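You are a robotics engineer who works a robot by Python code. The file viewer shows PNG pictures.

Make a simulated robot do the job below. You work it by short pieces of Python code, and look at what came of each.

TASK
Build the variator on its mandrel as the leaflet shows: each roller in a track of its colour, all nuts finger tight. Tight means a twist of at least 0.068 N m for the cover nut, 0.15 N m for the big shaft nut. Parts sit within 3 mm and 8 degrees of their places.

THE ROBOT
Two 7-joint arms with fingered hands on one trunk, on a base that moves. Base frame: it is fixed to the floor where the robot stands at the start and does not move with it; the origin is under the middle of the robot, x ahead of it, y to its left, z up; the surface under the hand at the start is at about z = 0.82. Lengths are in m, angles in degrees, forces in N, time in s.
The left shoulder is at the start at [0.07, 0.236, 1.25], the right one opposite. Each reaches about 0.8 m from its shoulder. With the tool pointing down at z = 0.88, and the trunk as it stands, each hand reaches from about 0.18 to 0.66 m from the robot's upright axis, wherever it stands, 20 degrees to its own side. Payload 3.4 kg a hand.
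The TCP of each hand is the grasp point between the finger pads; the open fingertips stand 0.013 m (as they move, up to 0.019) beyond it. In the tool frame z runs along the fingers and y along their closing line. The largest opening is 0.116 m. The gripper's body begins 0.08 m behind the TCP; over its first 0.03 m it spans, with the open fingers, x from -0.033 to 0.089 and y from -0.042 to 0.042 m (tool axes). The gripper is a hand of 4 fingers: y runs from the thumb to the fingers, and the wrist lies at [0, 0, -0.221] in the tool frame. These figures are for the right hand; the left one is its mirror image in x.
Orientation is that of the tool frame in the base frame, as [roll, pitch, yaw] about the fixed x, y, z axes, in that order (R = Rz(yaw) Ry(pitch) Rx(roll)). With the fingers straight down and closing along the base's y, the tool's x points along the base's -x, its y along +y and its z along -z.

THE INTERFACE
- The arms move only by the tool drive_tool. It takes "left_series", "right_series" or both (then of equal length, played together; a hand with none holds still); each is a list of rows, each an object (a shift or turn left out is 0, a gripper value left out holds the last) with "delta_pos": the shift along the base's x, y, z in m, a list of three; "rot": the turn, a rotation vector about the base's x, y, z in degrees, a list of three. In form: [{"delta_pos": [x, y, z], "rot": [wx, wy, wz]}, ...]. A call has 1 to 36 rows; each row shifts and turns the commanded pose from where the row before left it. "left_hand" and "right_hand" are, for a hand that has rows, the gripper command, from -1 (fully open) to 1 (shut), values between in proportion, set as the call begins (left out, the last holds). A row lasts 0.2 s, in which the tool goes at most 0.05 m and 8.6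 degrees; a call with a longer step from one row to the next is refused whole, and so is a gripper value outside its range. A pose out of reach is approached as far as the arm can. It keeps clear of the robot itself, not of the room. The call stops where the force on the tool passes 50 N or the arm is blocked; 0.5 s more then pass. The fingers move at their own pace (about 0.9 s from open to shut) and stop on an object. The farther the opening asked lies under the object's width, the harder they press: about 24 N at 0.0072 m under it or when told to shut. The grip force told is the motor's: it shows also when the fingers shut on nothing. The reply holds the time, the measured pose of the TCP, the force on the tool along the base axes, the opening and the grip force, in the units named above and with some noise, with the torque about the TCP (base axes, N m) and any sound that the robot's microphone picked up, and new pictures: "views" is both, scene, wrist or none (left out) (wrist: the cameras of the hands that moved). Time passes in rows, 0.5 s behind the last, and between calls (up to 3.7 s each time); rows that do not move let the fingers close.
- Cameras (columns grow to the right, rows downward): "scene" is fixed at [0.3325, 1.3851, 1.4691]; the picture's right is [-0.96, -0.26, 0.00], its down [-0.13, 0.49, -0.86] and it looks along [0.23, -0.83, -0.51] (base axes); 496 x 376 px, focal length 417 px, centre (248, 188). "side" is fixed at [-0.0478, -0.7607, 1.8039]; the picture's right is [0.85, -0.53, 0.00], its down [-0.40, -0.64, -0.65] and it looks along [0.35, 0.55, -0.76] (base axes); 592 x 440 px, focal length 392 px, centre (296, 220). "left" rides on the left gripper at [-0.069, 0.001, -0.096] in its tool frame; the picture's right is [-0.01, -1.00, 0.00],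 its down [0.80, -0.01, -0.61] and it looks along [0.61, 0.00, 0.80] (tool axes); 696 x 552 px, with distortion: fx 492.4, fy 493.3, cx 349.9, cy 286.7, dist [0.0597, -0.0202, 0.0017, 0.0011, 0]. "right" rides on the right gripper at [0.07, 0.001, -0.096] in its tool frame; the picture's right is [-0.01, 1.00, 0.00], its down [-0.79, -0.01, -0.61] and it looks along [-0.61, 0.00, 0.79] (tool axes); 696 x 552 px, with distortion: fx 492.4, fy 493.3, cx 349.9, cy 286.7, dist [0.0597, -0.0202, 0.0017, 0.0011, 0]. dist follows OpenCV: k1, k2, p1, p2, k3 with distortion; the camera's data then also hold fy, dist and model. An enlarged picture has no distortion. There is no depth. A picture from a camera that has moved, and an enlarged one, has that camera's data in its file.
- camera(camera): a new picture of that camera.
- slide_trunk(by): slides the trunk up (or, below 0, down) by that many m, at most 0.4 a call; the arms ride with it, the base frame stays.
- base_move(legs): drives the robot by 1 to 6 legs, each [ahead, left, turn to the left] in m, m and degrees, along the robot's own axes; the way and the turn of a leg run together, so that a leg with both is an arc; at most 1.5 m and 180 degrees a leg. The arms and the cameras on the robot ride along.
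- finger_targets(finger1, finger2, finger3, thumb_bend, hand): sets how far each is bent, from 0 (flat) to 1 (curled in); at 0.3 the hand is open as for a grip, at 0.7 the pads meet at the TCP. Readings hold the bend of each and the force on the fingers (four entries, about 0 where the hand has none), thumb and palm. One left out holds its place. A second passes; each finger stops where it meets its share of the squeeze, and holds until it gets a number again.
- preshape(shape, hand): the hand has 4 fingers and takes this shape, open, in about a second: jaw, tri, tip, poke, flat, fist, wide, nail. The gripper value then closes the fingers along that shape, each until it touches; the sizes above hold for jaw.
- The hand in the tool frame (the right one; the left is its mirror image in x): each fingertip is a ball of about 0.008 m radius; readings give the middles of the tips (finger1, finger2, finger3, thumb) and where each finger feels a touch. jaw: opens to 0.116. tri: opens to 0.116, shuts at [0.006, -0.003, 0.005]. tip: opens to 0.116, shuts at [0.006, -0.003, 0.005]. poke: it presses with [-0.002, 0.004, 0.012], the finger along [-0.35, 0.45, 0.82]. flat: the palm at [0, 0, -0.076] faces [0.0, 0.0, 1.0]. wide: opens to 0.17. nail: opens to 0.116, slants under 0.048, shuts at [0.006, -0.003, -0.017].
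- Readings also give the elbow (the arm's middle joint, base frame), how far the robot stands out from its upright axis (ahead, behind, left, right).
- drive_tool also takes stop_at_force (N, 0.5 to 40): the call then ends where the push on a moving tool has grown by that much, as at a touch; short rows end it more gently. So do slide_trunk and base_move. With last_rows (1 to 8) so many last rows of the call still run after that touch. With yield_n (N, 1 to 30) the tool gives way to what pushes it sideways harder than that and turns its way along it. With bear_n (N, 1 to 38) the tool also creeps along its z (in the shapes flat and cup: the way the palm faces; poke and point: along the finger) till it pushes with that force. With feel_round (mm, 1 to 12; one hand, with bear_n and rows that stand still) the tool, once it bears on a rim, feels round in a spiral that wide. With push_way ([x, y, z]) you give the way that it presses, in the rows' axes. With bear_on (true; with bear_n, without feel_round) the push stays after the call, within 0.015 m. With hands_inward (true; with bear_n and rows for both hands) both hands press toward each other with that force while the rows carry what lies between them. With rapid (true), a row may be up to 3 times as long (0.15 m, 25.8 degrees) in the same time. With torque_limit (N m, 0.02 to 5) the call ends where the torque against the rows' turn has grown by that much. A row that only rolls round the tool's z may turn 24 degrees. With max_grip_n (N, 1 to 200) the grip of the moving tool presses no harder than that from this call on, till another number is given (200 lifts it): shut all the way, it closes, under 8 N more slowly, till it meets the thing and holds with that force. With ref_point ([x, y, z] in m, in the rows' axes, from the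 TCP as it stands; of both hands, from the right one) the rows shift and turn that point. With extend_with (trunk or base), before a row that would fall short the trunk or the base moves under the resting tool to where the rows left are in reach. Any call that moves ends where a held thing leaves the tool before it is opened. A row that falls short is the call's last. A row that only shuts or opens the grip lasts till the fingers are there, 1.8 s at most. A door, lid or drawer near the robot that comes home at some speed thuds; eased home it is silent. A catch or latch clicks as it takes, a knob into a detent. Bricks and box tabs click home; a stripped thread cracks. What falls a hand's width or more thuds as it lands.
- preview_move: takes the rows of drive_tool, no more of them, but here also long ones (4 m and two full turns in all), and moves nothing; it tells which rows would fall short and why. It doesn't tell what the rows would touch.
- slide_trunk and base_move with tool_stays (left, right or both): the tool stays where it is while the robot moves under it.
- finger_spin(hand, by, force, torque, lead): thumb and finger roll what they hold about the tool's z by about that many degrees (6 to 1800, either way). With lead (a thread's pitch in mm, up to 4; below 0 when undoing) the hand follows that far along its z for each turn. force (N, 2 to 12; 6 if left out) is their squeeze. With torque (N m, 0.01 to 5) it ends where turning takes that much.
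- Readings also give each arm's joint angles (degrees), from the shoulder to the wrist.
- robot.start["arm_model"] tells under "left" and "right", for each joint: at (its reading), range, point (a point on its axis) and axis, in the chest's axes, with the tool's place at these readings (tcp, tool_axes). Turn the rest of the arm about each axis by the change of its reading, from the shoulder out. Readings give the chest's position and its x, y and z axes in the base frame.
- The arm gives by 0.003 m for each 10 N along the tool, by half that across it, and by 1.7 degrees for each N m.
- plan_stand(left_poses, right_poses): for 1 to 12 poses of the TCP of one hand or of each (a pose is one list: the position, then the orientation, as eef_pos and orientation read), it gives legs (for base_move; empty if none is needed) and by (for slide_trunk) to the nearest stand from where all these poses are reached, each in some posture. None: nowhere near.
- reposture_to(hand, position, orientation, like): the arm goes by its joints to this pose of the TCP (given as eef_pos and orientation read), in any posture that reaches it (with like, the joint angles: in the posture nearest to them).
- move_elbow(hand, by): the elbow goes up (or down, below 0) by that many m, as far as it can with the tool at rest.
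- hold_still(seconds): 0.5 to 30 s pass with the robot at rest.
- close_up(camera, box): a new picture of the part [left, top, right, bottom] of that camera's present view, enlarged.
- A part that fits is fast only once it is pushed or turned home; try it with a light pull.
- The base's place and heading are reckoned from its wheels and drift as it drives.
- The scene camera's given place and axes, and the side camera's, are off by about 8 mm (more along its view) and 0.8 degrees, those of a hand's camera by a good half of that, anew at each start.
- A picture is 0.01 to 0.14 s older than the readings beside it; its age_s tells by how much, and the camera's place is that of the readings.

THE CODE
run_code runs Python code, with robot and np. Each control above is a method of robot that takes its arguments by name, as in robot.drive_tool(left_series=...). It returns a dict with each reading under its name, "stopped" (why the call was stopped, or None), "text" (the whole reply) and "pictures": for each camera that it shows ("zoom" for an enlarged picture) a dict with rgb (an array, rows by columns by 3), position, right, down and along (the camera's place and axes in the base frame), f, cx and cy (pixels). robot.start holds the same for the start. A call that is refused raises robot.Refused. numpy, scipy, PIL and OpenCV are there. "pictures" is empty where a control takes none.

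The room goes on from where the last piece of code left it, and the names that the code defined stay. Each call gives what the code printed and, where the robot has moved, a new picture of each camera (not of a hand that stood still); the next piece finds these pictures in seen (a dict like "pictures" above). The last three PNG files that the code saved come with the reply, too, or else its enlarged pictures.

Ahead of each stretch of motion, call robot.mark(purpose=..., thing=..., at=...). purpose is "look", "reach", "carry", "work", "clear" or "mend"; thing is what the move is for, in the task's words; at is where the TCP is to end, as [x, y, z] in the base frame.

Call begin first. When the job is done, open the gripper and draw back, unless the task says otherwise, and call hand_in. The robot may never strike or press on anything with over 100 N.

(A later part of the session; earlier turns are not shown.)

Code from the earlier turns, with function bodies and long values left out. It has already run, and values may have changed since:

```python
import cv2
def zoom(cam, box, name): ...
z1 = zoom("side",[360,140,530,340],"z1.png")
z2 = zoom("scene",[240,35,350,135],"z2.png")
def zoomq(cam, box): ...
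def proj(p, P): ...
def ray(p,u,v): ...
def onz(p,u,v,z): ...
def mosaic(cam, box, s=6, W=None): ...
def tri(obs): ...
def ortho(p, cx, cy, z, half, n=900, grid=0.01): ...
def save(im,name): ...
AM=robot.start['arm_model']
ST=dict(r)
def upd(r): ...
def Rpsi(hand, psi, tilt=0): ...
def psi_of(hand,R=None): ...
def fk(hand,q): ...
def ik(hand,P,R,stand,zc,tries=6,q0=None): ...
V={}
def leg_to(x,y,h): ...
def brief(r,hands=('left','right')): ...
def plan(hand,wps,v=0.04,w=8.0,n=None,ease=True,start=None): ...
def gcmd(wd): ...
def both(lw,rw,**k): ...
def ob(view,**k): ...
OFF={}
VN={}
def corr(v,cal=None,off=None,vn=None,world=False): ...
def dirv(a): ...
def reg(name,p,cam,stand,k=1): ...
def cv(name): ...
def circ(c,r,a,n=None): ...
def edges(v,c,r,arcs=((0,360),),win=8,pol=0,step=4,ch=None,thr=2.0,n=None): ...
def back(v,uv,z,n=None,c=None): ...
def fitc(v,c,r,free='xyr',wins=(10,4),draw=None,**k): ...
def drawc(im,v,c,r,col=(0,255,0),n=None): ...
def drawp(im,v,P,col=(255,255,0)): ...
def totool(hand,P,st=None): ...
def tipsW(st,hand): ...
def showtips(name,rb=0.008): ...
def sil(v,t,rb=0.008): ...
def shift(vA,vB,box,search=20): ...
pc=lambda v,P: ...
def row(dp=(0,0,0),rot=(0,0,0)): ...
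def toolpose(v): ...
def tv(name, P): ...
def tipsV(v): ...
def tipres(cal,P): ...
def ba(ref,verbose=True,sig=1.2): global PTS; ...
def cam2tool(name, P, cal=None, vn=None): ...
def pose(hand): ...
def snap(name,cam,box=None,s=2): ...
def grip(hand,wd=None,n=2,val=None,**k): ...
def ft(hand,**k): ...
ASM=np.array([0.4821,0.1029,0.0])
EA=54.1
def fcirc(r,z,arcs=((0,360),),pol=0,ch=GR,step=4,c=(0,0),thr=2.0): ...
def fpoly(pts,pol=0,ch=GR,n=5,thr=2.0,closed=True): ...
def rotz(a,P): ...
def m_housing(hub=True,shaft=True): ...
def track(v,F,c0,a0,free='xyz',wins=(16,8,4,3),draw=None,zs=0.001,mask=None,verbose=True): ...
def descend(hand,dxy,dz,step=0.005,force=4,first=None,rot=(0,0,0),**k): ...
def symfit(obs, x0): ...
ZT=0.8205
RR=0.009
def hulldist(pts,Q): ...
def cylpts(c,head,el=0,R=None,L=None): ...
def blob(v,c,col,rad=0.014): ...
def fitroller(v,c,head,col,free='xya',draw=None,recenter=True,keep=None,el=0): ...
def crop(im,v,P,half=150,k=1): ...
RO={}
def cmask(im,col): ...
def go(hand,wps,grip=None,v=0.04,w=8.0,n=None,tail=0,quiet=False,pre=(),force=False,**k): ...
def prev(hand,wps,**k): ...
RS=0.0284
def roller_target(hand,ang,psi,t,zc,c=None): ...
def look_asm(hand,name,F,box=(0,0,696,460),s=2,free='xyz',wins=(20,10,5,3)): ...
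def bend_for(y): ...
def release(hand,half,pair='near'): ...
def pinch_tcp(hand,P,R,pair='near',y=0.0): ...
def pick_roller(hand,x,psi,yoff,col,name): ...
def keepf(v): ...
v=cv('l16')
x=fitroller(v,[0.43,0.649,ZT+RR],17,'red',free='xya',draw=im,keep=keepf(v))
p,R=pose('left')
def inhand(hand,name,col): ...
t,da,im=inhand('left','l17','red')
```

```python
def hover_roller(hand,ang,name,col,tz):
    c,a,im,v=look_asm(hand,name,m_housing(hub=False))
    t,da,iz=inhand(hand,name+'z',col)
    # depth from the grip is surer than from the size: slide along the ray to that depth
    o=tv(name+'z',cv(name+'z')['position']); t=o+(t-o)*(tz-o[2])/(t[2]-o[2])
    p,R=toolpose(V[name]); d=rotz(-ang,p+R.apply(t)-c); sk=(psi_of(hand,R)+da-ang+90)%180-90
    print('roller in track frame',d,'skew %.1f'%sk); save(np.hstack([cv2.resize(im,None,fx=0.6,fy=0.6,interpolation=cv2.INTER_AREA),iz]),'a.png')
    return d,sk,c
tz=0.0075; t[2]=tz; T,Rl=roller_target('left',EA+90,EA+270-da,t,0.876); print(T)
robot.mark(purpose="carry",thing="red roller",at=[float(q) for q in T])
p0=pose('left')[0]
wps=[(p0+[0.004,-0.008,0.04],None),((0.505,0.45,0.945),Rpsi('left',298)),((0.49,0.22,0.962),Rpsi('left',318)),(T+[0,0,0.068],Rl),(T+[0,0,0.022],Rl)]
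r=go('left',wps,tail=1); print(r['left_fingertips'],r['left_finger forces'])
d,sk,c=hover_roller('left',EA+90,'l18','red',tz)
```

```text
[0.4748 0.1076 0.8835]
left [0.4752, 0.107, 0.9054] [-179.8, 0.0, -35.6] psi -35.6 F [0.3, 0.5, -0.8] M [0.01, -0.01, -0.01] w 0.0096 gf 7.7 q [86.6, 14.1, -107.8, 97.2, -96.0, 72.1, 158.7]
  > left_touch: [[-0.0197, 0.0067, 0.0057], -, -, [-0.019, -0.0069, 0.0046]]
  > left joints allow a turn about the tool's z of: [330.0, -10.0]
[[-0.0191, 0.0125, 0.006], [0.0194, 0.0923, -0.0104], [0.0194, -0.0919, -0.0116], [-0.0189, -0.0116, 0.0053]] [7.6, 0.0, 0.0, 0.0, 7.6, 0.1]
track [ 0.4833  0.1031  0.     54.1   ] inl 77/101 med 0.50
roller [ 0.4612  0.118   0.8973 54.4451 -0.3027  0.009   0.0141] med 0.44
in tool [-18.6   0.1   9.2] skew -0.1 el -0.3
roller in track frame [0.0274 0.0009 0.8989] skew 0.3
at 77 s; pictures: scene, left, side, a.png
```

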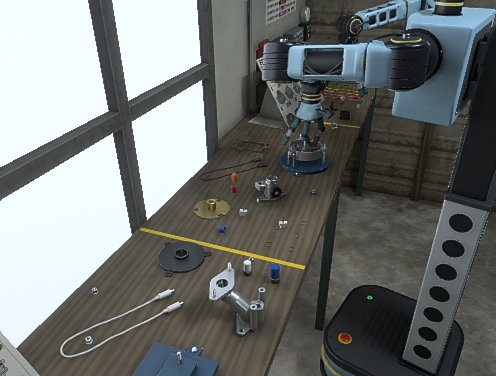

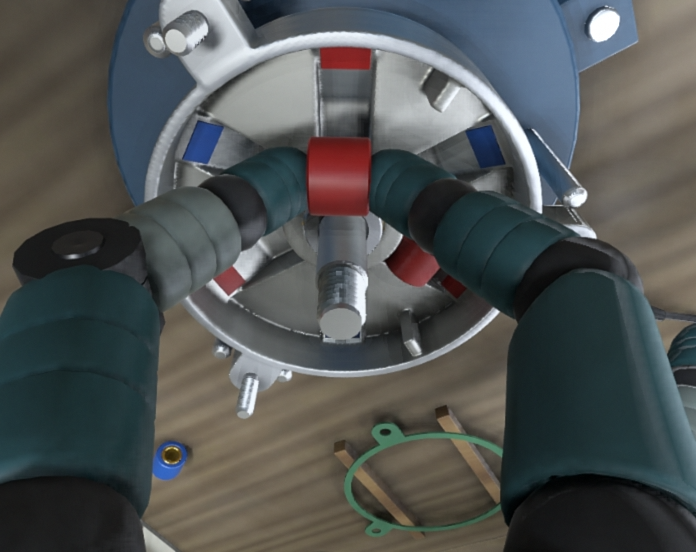

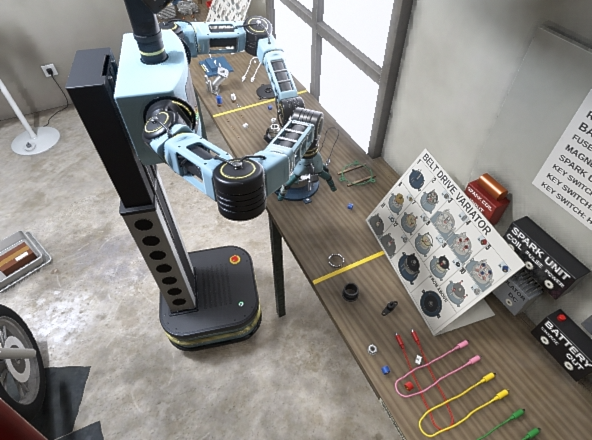

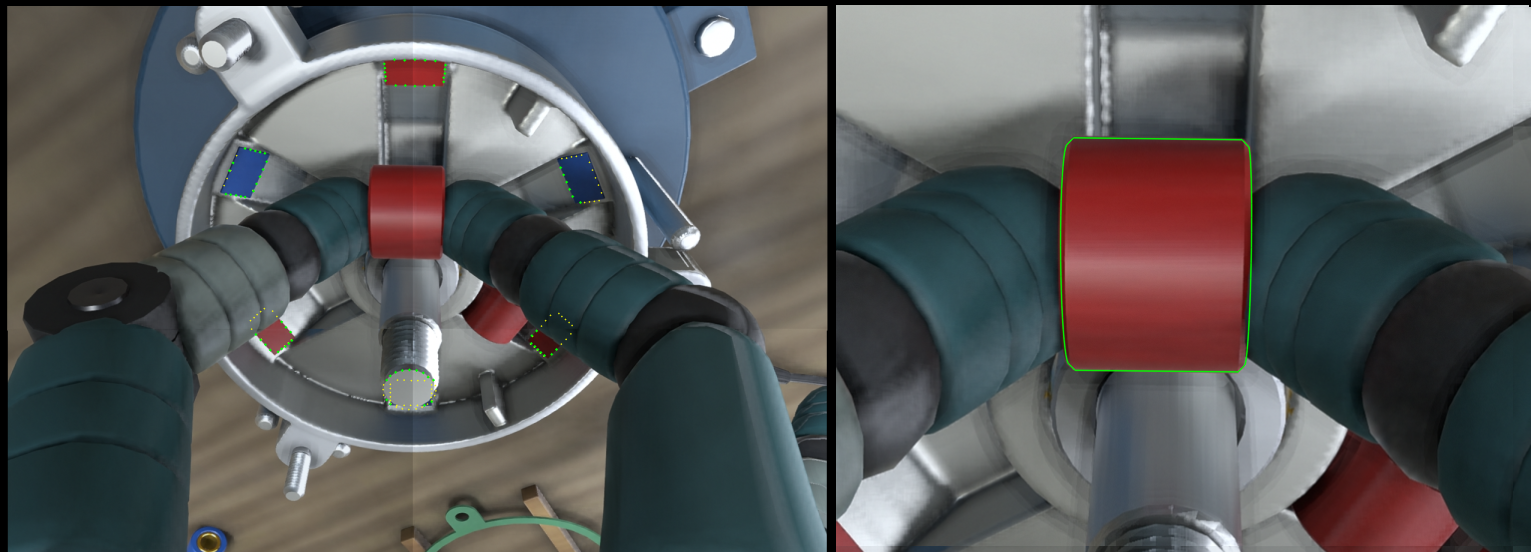

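```python
def lower_roller(hand,ang,d,sk,c,name,col,tz,ztip=0.8778):
    r=descend(hand,rotz(ang,[RS-d[0],-d[1],0]),ztip+0.0055+c[2]-pose(hand)[0][2],step=0.004,force=2.5,rot=(0,0,-sk))
    return hover_roller(hand,ang,name,col,tz)
d,sk,c=lower_roller('left',EA+90,d,sk,c,'l19','red',tz)
```

```text
STOPPED: stopped in row 6 (left hand): the force on the tool changed by as much as was asked; the commanded pose now lies on the row's line, as far along as the tool got
left [0.4746, 0.1093, 0.8847] [-179.8, 0.1, -35.6] psi -35.6 F [-0.2, -0.6, 0.0] M [0.06, 0.0, -0.02] w 0.0096 gf 7.8 q [84.5, 13.7, -109.4, 95.8, -98.1, 70.2, 158.6]
  > left_touch: [[-0.0198, 0.0066, 0.0061], -, -, [-0.0187, -0.0067, 0.0051]]
  > left joints allow a turn about the tool's z of: [330.0, -10.0]
  > stopped in row 6 (left hand): the force on the tool changed by as much as was asked; the commanded pose now lies on the row's line, as far along as the tool got
[8.1, 0.0, 0.1, 0.0, 7.8, 0.1]
track [ 0.4825  0.1031  0.0001 54.1   ] inl 80/96 med 0.56
roller [ 0.46    0.1201  0.876  54.5697  2.4493  0.009   0.0141] med 0.38
in tool [-18.6   0.4   9. ] skew 0.1 el 2.4
roller in track frame [ 0.0288 -0.0007  0.8774] skew 0.5
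at 80 s; pictures: scene, left, side, a.png
```

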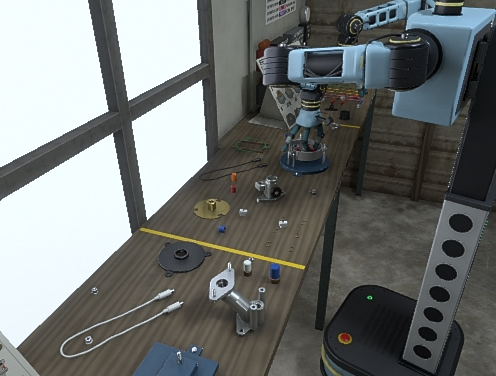

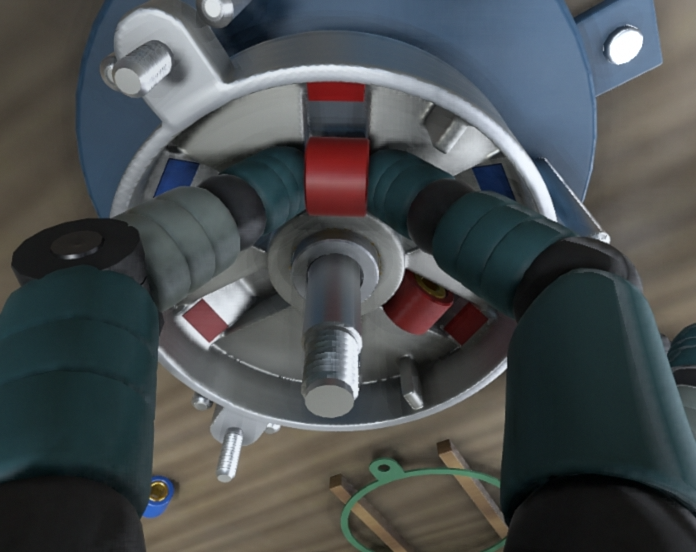

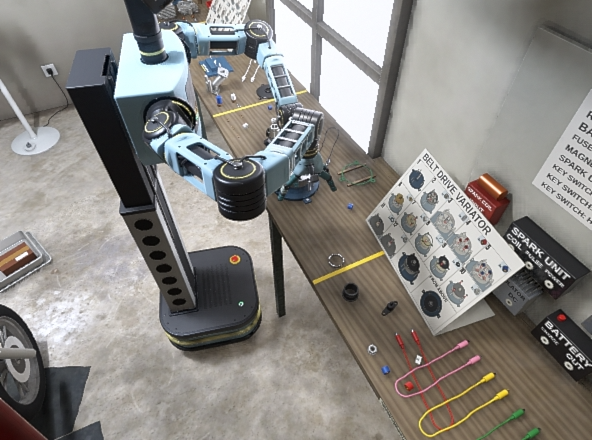

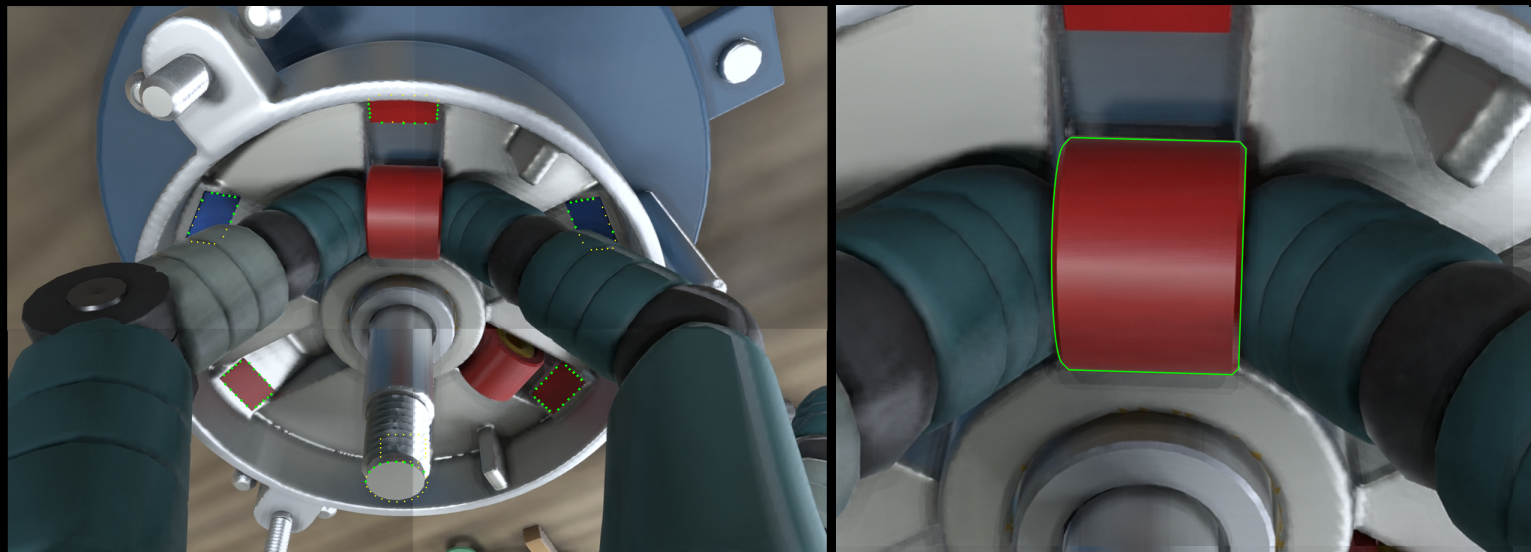

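```python
r=descend('left',rotz(EA+90,[0,0.0006,0]),-0.0024,step=0.0012,force=3)
d,sk,c=hover_roller('left',EA+90,'l20','red',tz)
```

```text
STOPPED: stopped in row 2 (left hand): the force on the tool changed by as much as was asked; the commanded pose now lies on the row's line, as far along as the tool got
left [0.4748, 0.1078, 0.8836] [-179.8, 0.0, -35.6] psi -35.6 F [-0.1, -0.7, 0.6] M [0.0, -0.03, -0.03] w 0.0109 gf 3.9 q [84.4, 13.6, -109.4, 95.6, -98.1, 70.2, 158.5]
  > left_touch: [[-0.0185, 0.0078, 0.0043], -, -, [-0.0186, -0.0083, 0.0053]]
  > left joints allow a turn about the tool's z of: [330.0, -10.0]
  > stopped in row 2 (left hand): the force on the tool changed by as much as was asked; the commanded pose now lies on the row's line, as far along as the tool got
[3.7, 0.0, 0.0, 0.0, 3.6, 0.0]
track [ 0.4823  0.1025 -0.0004 54.1   ] inl 84/92 med 0.51
roller [ 0.46    0.1188  0.8753 54.9006 -0.524   0.009   0.0141] med 0.18
in tool [-18.6   0.5   8.7] skew 0.5 el -0.5
roller in track frame [ 0.0283 -0.0001  0.8769] skew 0.8
at 81 s; pictures: scene, side, a.png
```

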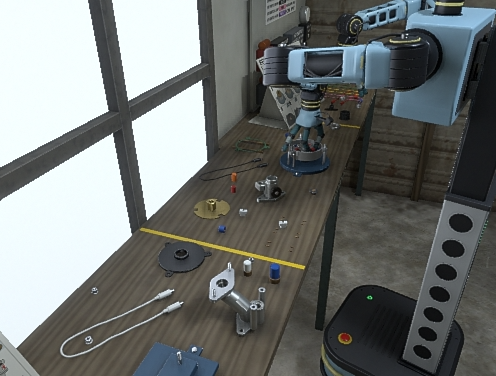

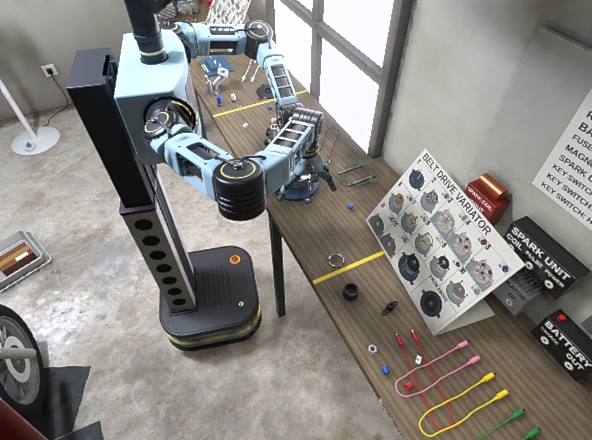

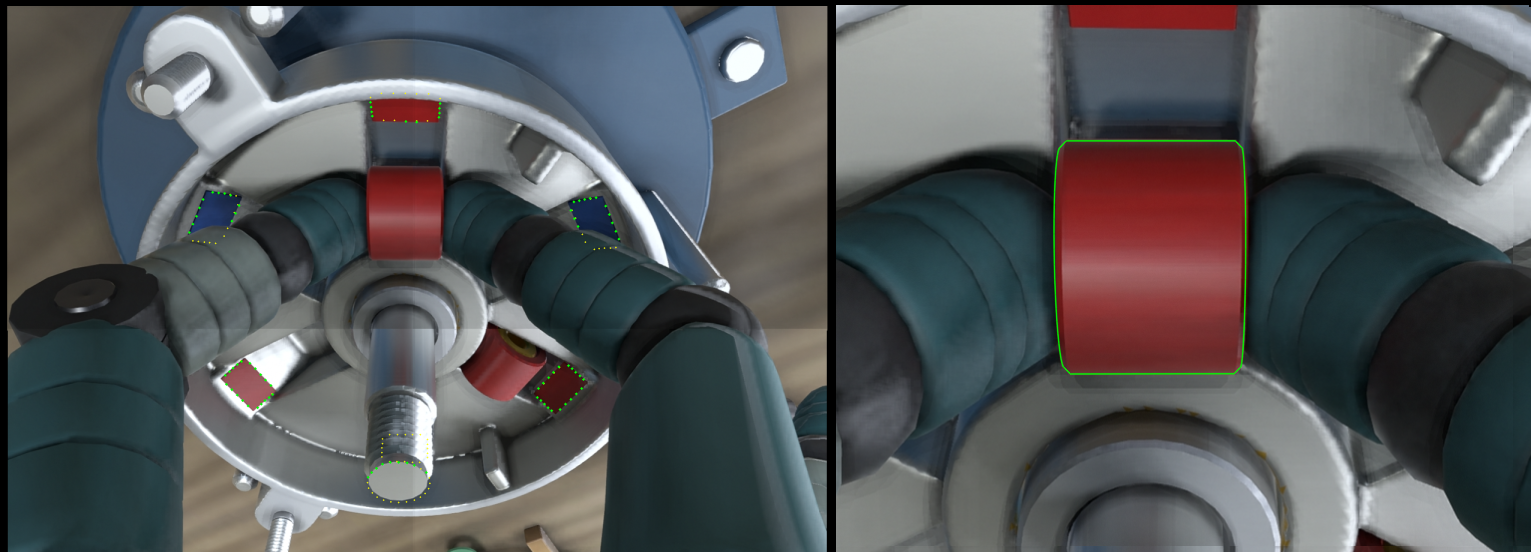

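```python
robot.mark(purpose="clear",thing="red roller",at=[0.475,0.108,0.95])
def check_roller(hand,ang,col,name):
    c,a,im,v=look_asm(hand,name,m_housing(hub=False))
    snap(name+'z',hand,[232,92,464,276],s=3); v=cv(name+'z'); iz=v['rgb'].copy()
    x=fitroller(v,np.r_[c[:2],0]+0.028*dirv(ang)+[0,0,0.867],ang+90,col,free='xyza',recenter=False,draw=iz); print('seated at',rotz(-ang,x[:3]-c)); save(iz,'a.png')
r=release('left',0.019)
check_roller('left',EA+90,'red','l21')
```

```text
left [0.4734, 0.1087, 0.884] [-179.8, 0.0, -35.6] psi -35.6 F [0.4, -0.7, -0.8] M [-0.01, 0.02, -0.03] w 0.0267 gf 0.0 q [84.4, 13.7, -109.4, 95.8, -98.2, 70.1, 158.6]
[[-0.0199, 0.0219, 0.0046], [0.0194, 0.0923, -0.0104], [0.0194, -0.0919, -0.0116], [-0.0188, -0.02, 0.0056]] [0.0, 0.0, 0.0, 0.0, 0.0, 0.0] [0.61, 0.0, 0.01, 0.62]
track [ 0.4821  0.1029  0.0003 54.1   ] inl 67/79 med 0.47
roller [  0.4596   0.1196   0.867  233.0701   0.       0.009    0.0141] med 0.81
seated at [ 0.0281 -0.0003  0.8668]
at 82 s; pictures: scene, left, side, a.png
```

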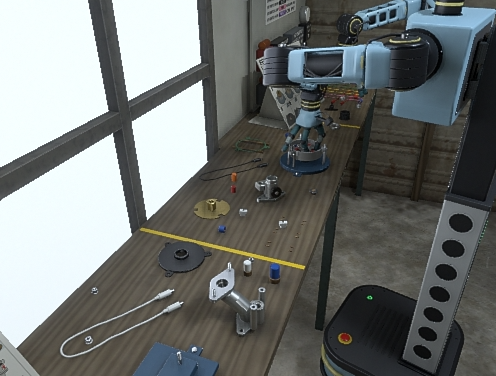

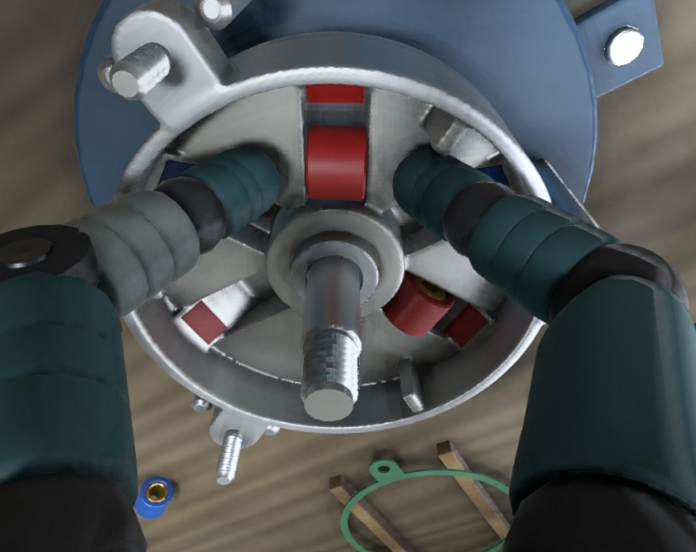

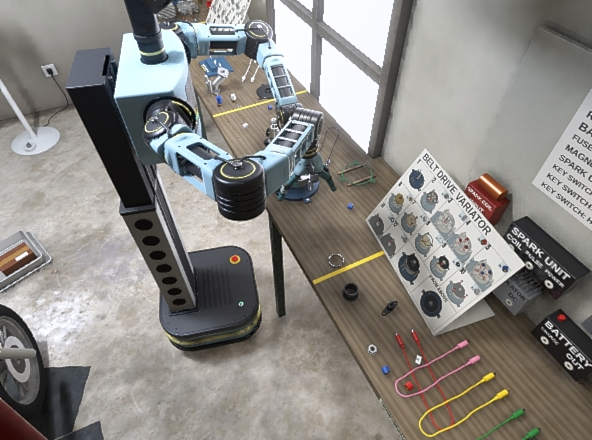

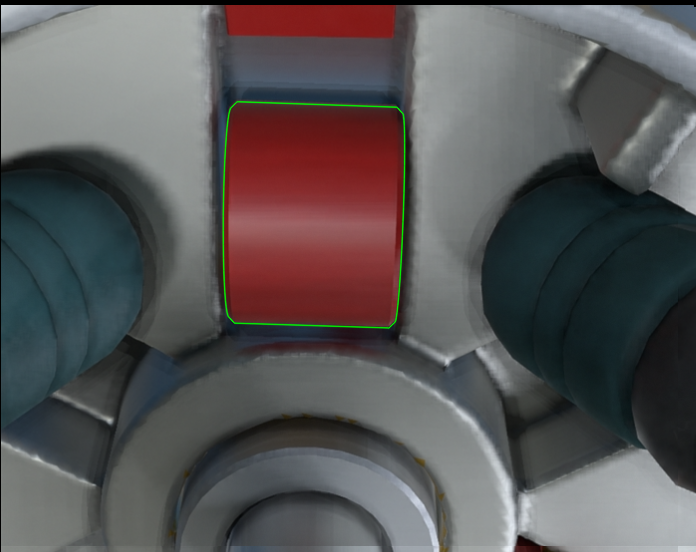

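```python
x=RO['blue2']; Rl=Rpsi('left',x[3]+270); G=pinch_tcp('left',x[:3]+[-0.001,0,0.0045],Rl,y=0.0005); print(G)
p0=pose('left')[0]
wps=[(p0+[0,0,0.058],None),((0.52,0.22,0.962),Rpsi('left',312)),((0.60,0.45,0.94),Rpsi('left',284)),(G+[0,0,0.033],Rl)]
robot.mark(purpose="reach",thing="blue roller",at=[float(q) for q in G])
r=go('left',wps,tail=1)
snap('l22','left',[232,46,464,230],s=3); v=cv('l22'); im=v['rgb'].copy()
x=fitroller(v,RO['blue2'][:3],RO['blue2'][3],'blue',free='xya',draw=im)
save(im,'a.png')
snap('l22w','left',[116,184,580,552],s=3)
```

```text
[0.6336 0.5338 0.839 ]
left [0.6342, 0.533, 0.8711] [-179.9, 0.0, -84.7] psi -84.7 F [-0.4, 0.0, 0.0] M [0.01, -0.01, 0.0] w 0.0258 gf 0.0 q [85.4, 81.0, -112.9, 97.6, -94.8, 62.7, 43.0]
  > left joints allow a turn about the tool's z of: [210.0, -130.0]
roller [0.6345 0.552  0.8295 0.1413 0.     0.009  0.0141] med 0.62
at 86 s; pictures: scene, left, side, a.png
```

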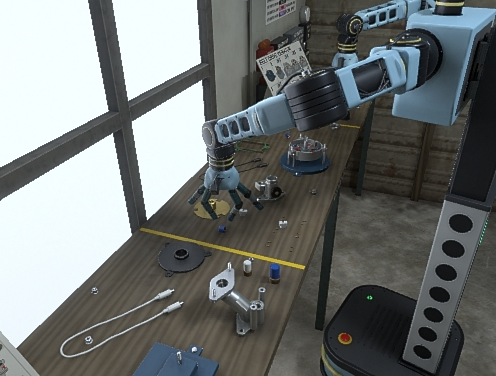

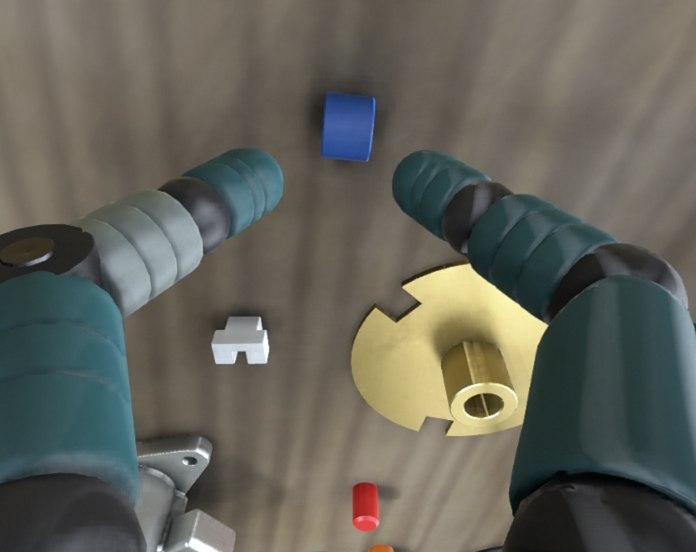

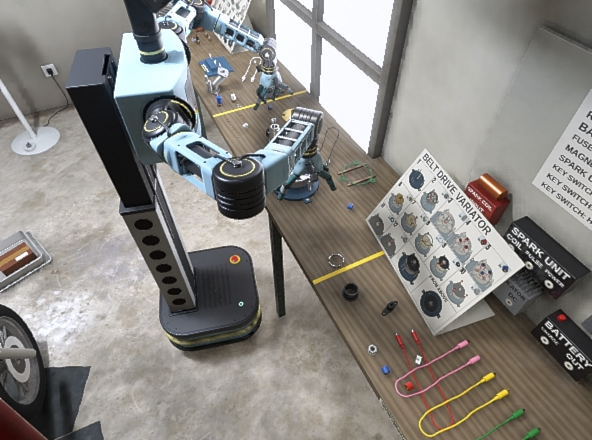

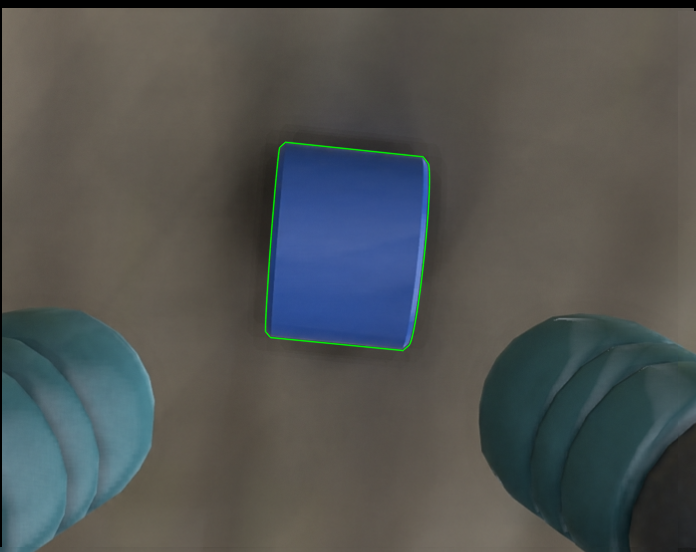

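```python
def pick_roller(hand,x,psi,col,name,yoff=0.0):
    R=Rpsi(hand,psi); G=pinch_tcp(hand,x[:3]+[0,0,0.0048],R,y=yoff)
    go(hand,[(G,R)],v=0.012)
    ft(hand,finger1=0.688,thumb_bend=0.688)
    t,da,im=inhand(hand,name,col); tz=toolpose(V[name])[0][2]-(ZT+RR); print('tz',tz); save(im,'a.png')
    return t,da,tz
tB,daB,tzB=pick_roller('left',x,x[3]+270,'blue','l23')
reg('z1',z1,'side',0); reg('z2',z2,'scene',0)
for n,a,b in [('TL',(254,18),(101,91)),('BR',(271,428),(359,243)),('BL',(121,175),(226,360))]: print(n,tri([(cv('z1'),*a),(cv('z2'),*b)]))
```

```text
left [0.6333, 0.5341, 0.8399] [179.6, -0.1, -90.0] psi -90.0 F [-0.5, -1.2, 0.5] M [0.03, -0.01, 0.01] w 0.0258 gf 0.1 q [85.6, 77.2, -119.0, 93.8, -93.4, 57.0, 37.6]
  > left joints allow a turn about the tool's z of: [210.0, -130.0]
left [0.6332, 0.5339, 0.8403] [179.7, -0.1, -89.9] psi -89.9 F [0.0, 0.3, 0.7] M [0.02, 0.0, -0.01] w 0.01 gf 7.5 q [85.6, 77.2, -119.0, 93.8, -93.5, 57.0, 37.7]
  > left_touch: [[-0.0191, 0.0077, 0.0054], -, -, [-0.0188, -0.0061, 0.006]]
[[-0.0185, 0.0127, 0.0058], [0.0194, 0.0923, -0.0104], [0.0194, -0.0919, -0.0116], [-0.0188, -0.0126, 0.005]] [7.8, 0.1, 0.0, 0.0, 7.8, 0.1] [0.66, 0.0, 0.01, 0.68]
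roller [0.6328 0.5522 0.8286 0.2888 0.858  0.009  0.0141] med 0.35
in tool [-19.    0.5  12. ] skew 0.2 el 0.9
tz 0.01106523261331227
TL (array([ 0.7308, -0.2038,  1.0868]), [np.float64(0.0013453011952618632), np.float64(0.0013453011952619014)])
BR (array([ 0.4869, -0.572 ,  0.8282]), [np.float64(0.0006640726542625343), np.float64(0.0006640726542625187)])
BL (array([ 0.5853, -0.1639,  0.8233]), [np.float64(0.0017363158054755996), np.float64(0.001736315805475495)])
at 89 s; pictures: scene, left, side, a.png
```

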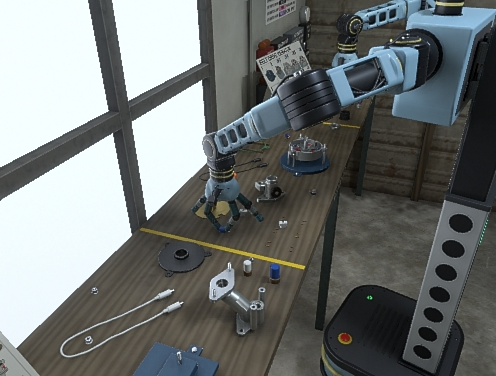

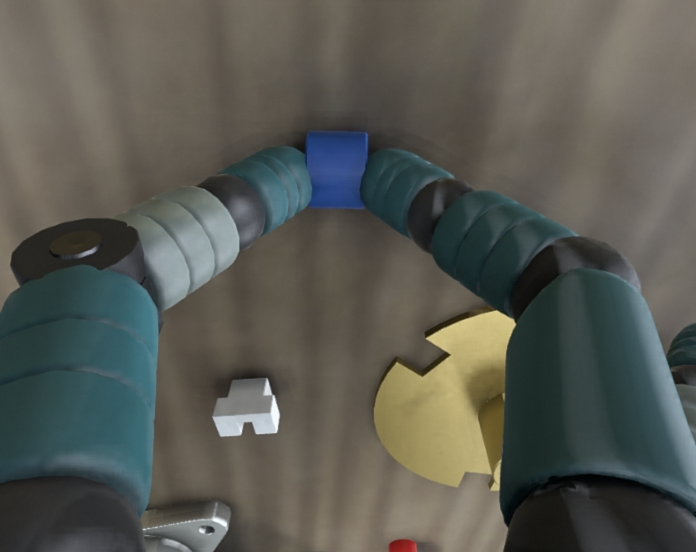

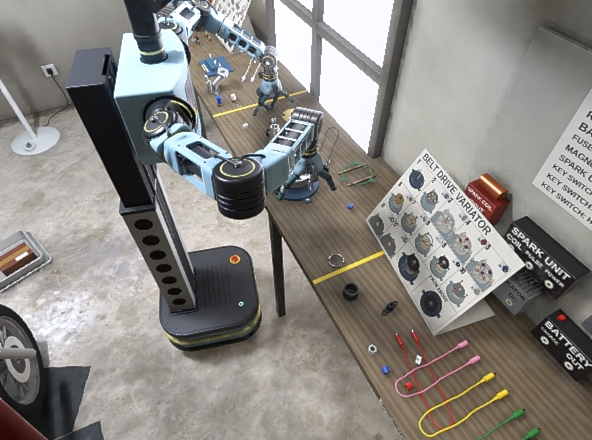

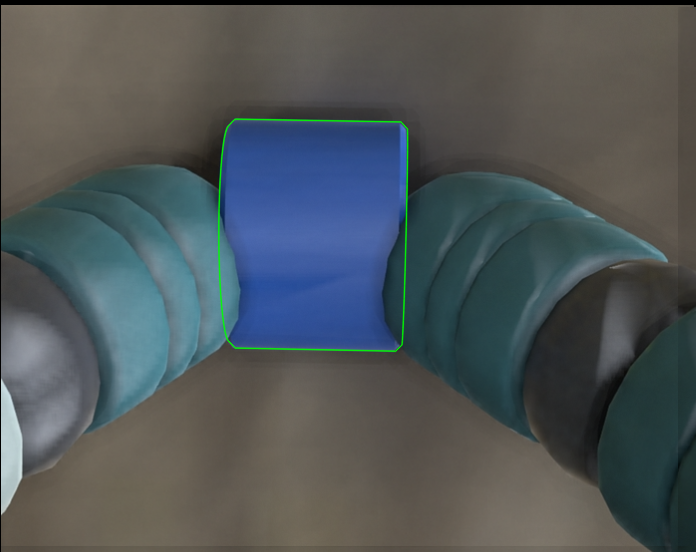

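```python
def chk(stand,zc,items):
    print(stand,zc)
    for n,h,P,psi in items:
        e,q=ik(h,P,Rpsi(h,psi),stand,zc,tries=3); rg=np.array(AM[h]['range']); m=np.minimum(q-rg[:,0],rg[:,1]-q)
        print('  %-9s %s e%.1f'%(n,h[0],e),q.round(0),'margin %.0f j%d'%(m.min(),m.argmin()+1))
items=[('red3','right',(0.343,-0.617,0.84),93),('red3hi','right',(0.343,-0.617,0.9),93),('sl3','right',(0.405,-0.60,0.84),120),('m84','right',(0.482,0.094,0.884),84),('m24','right',(0.474,0.10,0.96),24),('m144','right',(0.49,0.097,0.96),144),('blue1','right',(0.593,-0.086,0.84),30),('plate','left',(0.68,0.45,0.845),330),('mL','left',(0.482,0.103,0.96),264),('gasket','left',(0.68,0.025,0.835),280)]
for stand,zc in [((0.08,0.06,-10),1.25),((0.08,0.06,-10),1.17),((0.085,0.07,-7),1.17)]: chk(stand,zc,items)
```

```text
(0.08, 0.06, -10) 1.25
  red3      r e0.0 [ 36.  78. -62.  62. -87.  64. -33.] margin 51 j6
  red3hi    r e0.0 [ 38.  85. -58.  70. -87.  70. -30.] margin 45 j6
  sl3       r e0.0 [ 42.  66. -56.  53. -98.  71. -58.] margin 44 j6
  m84       r e0.0 [  75.   -5. -101.   76. -102.   78.   80.] margin 18 j2
  m24       r e0.0 [ 87.  -4. -99.  83. -92.  81. 144.] margin 19 j2
  m144      r e0.0 [  88.   -5. -100.   80.  -90.   80.   21.] margin 18 j2
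  blue1     r e0.0 [  71.   11.  -96.   60. -102.   72.  101.] margin 34 j2
  plate     l e0.0 [  53.   50.  -58.   48. -108.   76.   64.] margin 39 j6
  mL        l e0.0 [  81.   43.  -93.  118. -100.   85.   80.] margin 26 j4
  gasket    l e3.2 [  69.  -10.  -85.   11. -103.   71.   43.] margin 9 j4
(0.08, 0.06, -10) 1.17
  red3      r e0.0 [ 38.  87. -56.  72. -87.  73. -30.] margin 42 j6
  red3hi    r e0.0 [ 11.  92. -23.  75. -85.  80. -29.] margin 35 j6
  sl3       r e0.0 [  39.   73.  -42.   64. -102.   83.  -54.] margin 32 j6
  m84       r e0.0 [ 87.  -3. -99.  83. -91.  81.  82.] margin 20 j2
  m24       r e0.0 [ 98.  -3. -96.  85. -81.  85. 144.] margin 20 j2
  m144      r e0.0 [101.  -4. -99.  81. -77.  82.  20.] margin 19 j2
  blue1     r e0.0 [ 82.  15. -99.  70. -94.  78. 105.] margin 37 j6
  plate     l e0.0 [  58.   57.  -58.   60. -107.   86.   68.] margin 29 j6
  mL        l e0.0 [100.  43. -98. 120. -84.  85.  80.] margin 24 j4
  gasket    l e0.0 [ 79.   4. -94.  39. -93.  79.  56.] margin 27 j2
(0.085, 0.07, -7) 1.17
  red3      r e0.0 [ 21.  93. -46.  71. -78.  68. -33.] margin 47 j6
  red3hi    r e0.0 [ 27.  99. -46.  74. -77.  74. -33.] margin 41 j6
  sl3       r e0.0 [ 48.  81. -61.  64. -90.  76. -56.] margin 39 j6
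  m84       r e0.0 [  90.    3. -101.   90.  -90.   79.   86.] margin 26 j2
  m24       r e0.0 [ 103.    2. -100.   92.  -77.   80.  146.] margin 25 j2
  m144      r e0.0 [ 102.    2. -100.   88.  -77.   81.   23.] margin 25 j2
  blue1     r e0.0 [ 81.  23. -97.  77. -95.  78. 108.] margin 37 j6
  plate     l e0.0 [  63.   53.  -64.   59. -105.   85.   70.] margin 30 j6
  mL        l e0.0 [ 102.   36. -101.  116.  -82.   83.   80.] margin 28 j4
  gasket    l e0.0 [ 78.  -8. -92.  25. -94.  79.  51.] margin 15 j2
at 89 s; pictures: none, as the robot has not moved
```

```python
p0=pose('left')[0]
robot.mark(purpose="carry",thing="blue roller",at=[0.60,0.49,0.975])
r=go('left',[(p0+[-0.002,-0.004,0.04],None),((0.60,0.49,0.975),Rpsi('left',260))]); print(r['left_finger forces'])
robot.mark(purpose="reach",thing="red roller",at=[0.343,-0.617,0.84])
leg=leg_to(0.085,0.057,-10); print(leg)
r=upd(robot.base_move(legs=[leg])); brief(r); print(r['robot x, y, heading'],r['chest position'],r['left_finger forces'])
STAND=2
```

```text
left [0.5989, 0.4889, 0.9725] [-180.0, 0.0, -100.4] psi -100.4 F [-0.3, -0.3, -1.4] M [-0.03, 0.0, -0.03] w 0.0099 gf 7.4 q [96.7, 88.3, -106.9, 115.8, -94.4, 80.5, 37.2]
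  > left_touch: [[-0.0181, 0.0082, 0.0057], -, -, [-0.0187, -0.0058, 0.0055]]
  > left joints allow a turn about the tool's z of: [210.0, -130.0]
[8.1, 0.0, 0.0, 0.0, 8.1, 0.0]
[0.0333, -0.1907, 9.7]
left [0.5371, 0.372, 0.9739] [179.9, 0.0, -91.0] psi -91.0 F [0.3, -0.1, -0.8] M [0.0, -0.02, -0.02] w 0.0099 gf 7.2 q [96.6, 88.2, -106.8, 115.7, -94.3, 80.5, 37.1]
right [0.4283, -0.2478, 1.0183] [-180.0, 0.0, -98.8] psi 81.2 F [-0.4, -0.3, -0.6] M [-0.01, 0.04, -0.01] w 0.1366 gf 0.2 q [112.3, 64.7, -116.3, 125.0, -85.8, 79.7, 56.2]
  > left_touch: [[-0.0184, 0.008, 0.0067], -, -, [-0.0192, -0.0058, 0.0043]]
[0.0864, 0.0526, -10.4] [0.0883, 0.0516, 1.2511] [8.1, 0.1, 0.0, 0.0, 8.1, 0.1]
at 92 s; pictures: scene, right, left, side
```

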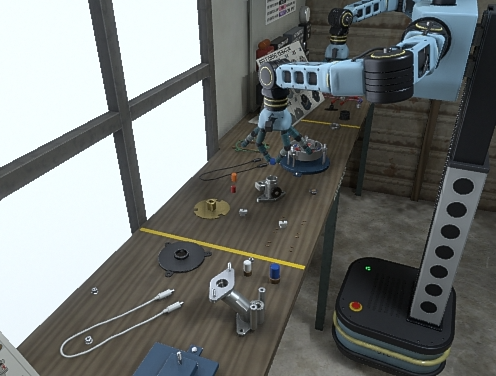

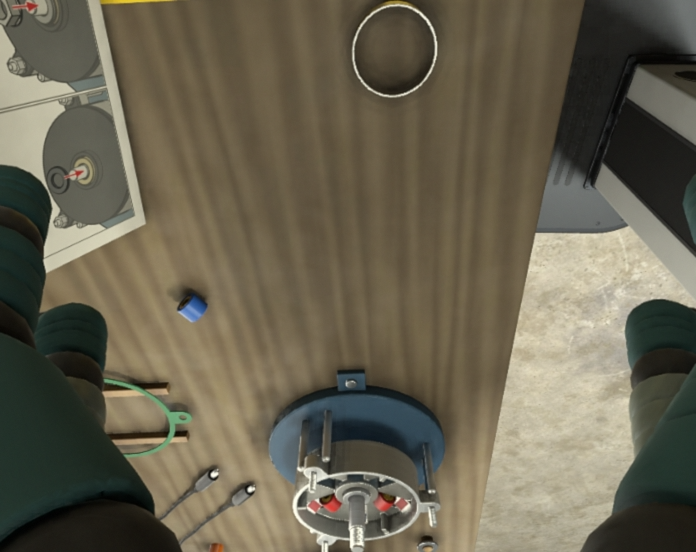

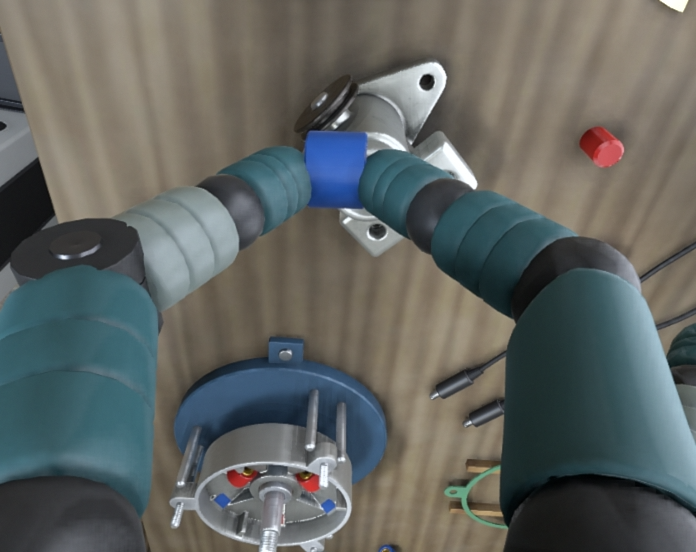

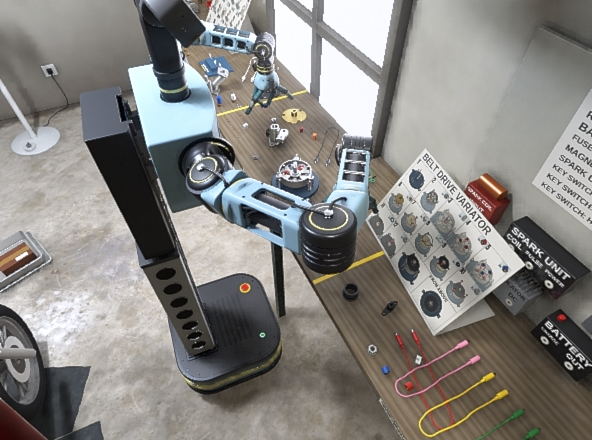

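```python
snap('r10','right',[116,276,580,552],s=3); snap('l24','left',[116,276,580,552],s=3)
def m_rim(): return [fcirc(0.056,0.8855,arcs=((12,108),(132,228),(252,348)),pol=-1,step=5)]
ims=[]
for nm in ['r10','l24']:
    v=cv(nm); im=v['rgb'].copy(); c,a=track(v,m_housing(hub=False),ASM,EA,free='xya',draw=im,wins=(25,12,5,3)); ims.append(crop(im,v,c+[0,0,0.87],330))
    drawp(im,v,[PTS['scrB'],PTS['scrA'],PTS['g1']])
save(np.hstack(ims),'a.png')
```

```text
track [ 0.484   0.1034  0.     54.5902] inl 45/52 med 0.34
track [ 0.4842  0.0981  0.     53.3652] inl 35/45 med 0.41
at 92 s; pictures: a.png
```

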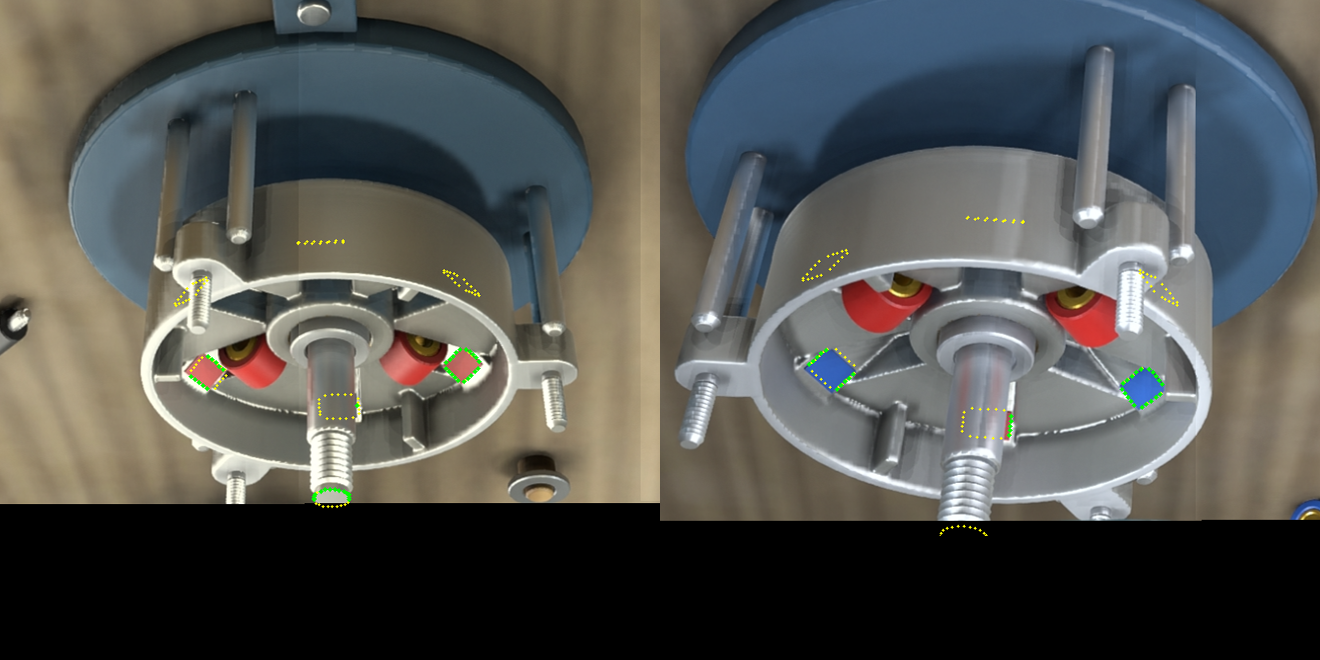

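```python
D12=np.array([0.002,-0.002,0]); ASM=ASM+D12
OFFOLD=dict(OFF)
def cv(name):
    v=V[name]; q=corr(v,off=OFF.get(v['stand']) if v['stand']<2 else None,vn=VN.get(name))
    if v['stand']!=STAND: q['position']=q['position']+SH[STAND]-SH.get(v['stand'],np.zeros(3))
    return q
SH={2:D12}
x=RO['red3']; Rr=Rpsi('right',x[3]+90); G=pinch_tcp('right',x[:3]+D12+[0,0,0.0048],Rr); print(G)
robot.mark(purpose="reach",thing="red roller",at=[float(q) for q in G])
r=go('right',[((0.37,-0.53,0.95),Rpsi('right',90)),(G+[0,0,0.036],Rr)],grip=1-2*0.028/0.17)
r=ft('right',finger2=0.0,finger3=0.0,finger1=0.61,thumb_bend=0.61)
snap('r11','right',[232,46,464,230],s=3); v=cv('r11'); im=v['rgb'].copy()
x=fitroller(v,x[:3]+D12,x[3],'red',free='xya',draw=im)
save(im,'a.png')
snap('r11w','right',[0,0,696,460],s=2)
```

```text
[ 0.3442 -0.6187  0.8393]
right [0.3448, -0.6185, 0.8774] [179.9, 0.1, -87.1] psi 92.9 F [0.0, 0.4, -0.2] M [-0.04, 0.01, 0.03] w 0.0286 gf 0.1 q [91.1, 83.5, -121.5, 68.7, -77.8, 62.0, -31.2]
  > left_touch: [[-0.0188, 0.008, 0.0065], -, -, [-0.0194, -0.0064, 0.0051]]
  > right joints allow a turn about the tool's z of: [200.0, -140.0]
right [0.3451, -0.6184, 0.8774] [179.9, 0.1, -87.1] psi 92.9 F [0.1, -1.9, -1.8] M [0.04, 0.01, 0.0] w 0.0277 gf 0.0 q [91.1, 83.5, -121.5, 68.7, -77.8, 62.1, -31.1]
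  > left_touch: [[-0.0194, 0.0081, 0.0063], -, -, [-0.0184, -0.0062, 0.0055]]
[[0.0188, 0.0212, 0.0045], [-0.0184, 0.0725, -0.0011], [-0.0196, -0.071, -0.001], [0.0189, -0.0208, 0.0053]] [0.1, 0.0, 0.0, 0.0, 0.0, 0.0] [0.61, 0.24, 0.25, 0.6]
roller [ 0.339  -0.6395  0.8295 -0.3916  0.      0.009   0.0141] med 0.70
at 97 s; pictures: scene, right, side, a.png
```

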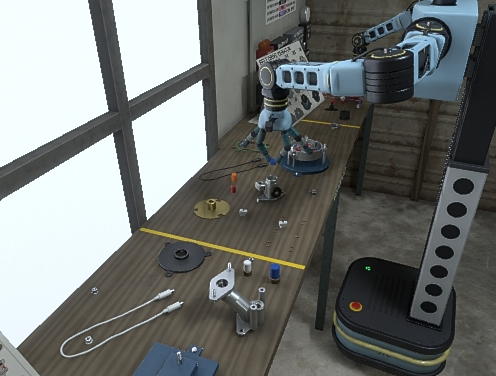

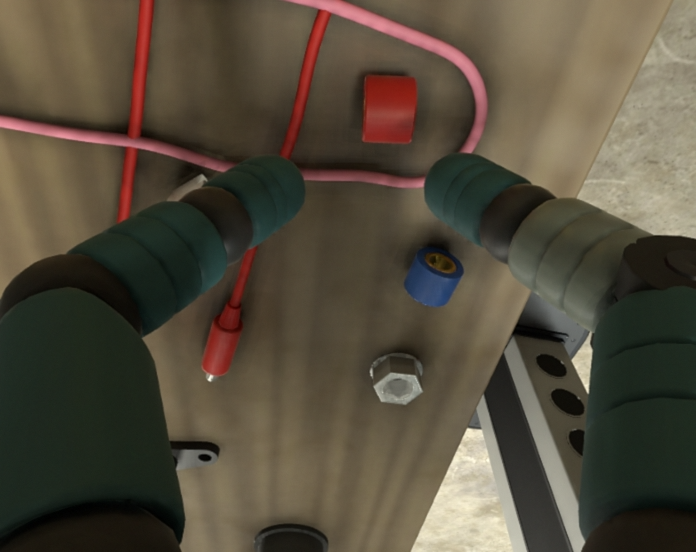

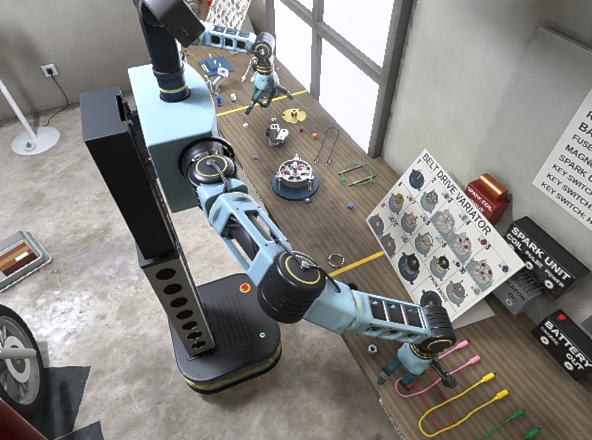

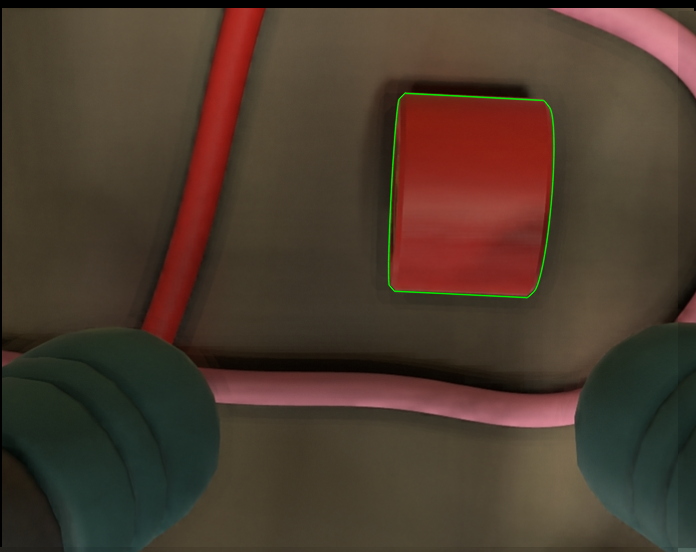

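```python
fitroller(v,x[:3],x[3],'red',free='xyza')
vw=cv('r11w'); D3=x[:3]-RO['red3'][:3]; print(D3)
RO['blue3n']=fitroller(vw,RO['blue3'][:3]+D3,RO['blue3'][3],'blue')
snap('bignutz','right',[340,333,456,425],s=6)
t,da,tz=pick_roller('right',x,x[3]+90,'red','r12')
```

```text
roller [ 0.3392 -0.6402  0.8315  0.3143  0.      0.009   0.0141] med 0.61
[-0.0042 -0.0038  0.    ]
roller [ 0.3172 -0.581   0.8295 73.7278  0.      0.009   0.0141] med 0.79
right [0.3395, -0.6242, 0.8385] [179.7, 0.0, -90.2] psi 89.8 F [0.7, 0.0, 0.5] M [-0.05, -0.02, 0.0] w 0.0272 gf 0.1 q [83.6, 78.9, -123.1, 62.6, -70.7, 55.0, -32.1]
  > left_touch: [[-0.0188, 0.0084, 0.0062], -, -, [-0.0191, -0.0067, 0.0052]]
  > right joints allow a turn about the tool's z of: [200.0, -140.0]
right [0.3394, -0.6242, 0.8388] [179.7, -0.1, -90.2] psi 89.8 F [-0.4, 0.4, 0.8] M [-0.04, 0.01, 0.01] w 0.0106 gf 5.8 q [83.6, 78.9, -123.1, 62.7, -70.8, 55.0, -32.0]
  > left_touch: [[-0.019, 0.0078, 0.0062], -, -, [-0.0188, -0.0058, 0.0048]]
  > right_touch: [[0.0191, 0.0099, 0.0056], -, -, [0.0188, -0.0032, 0.0052]]
[[0.0194, 0.0167, 0.0055], [-0.0191, 0.092, -0.0117], [-0.0187, -0.0921, -0.0115], [0.0188, -0.0098, 0.0039]] [5.8, 0.1, 0.1, 0.0, 6.1, 0.0] [0.64, 0.0, 0.0, 0.68]
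roller [  0.3367  -0.6402   0.8302 181.8653  -1.9099   0.009    0.0141] med 4.79
in tool [18.6  2.6  7.6] skew 2.1 el -1.9
tz 0.00820844378190444
at 100 s; pictures: scene, right, side, a.png
```

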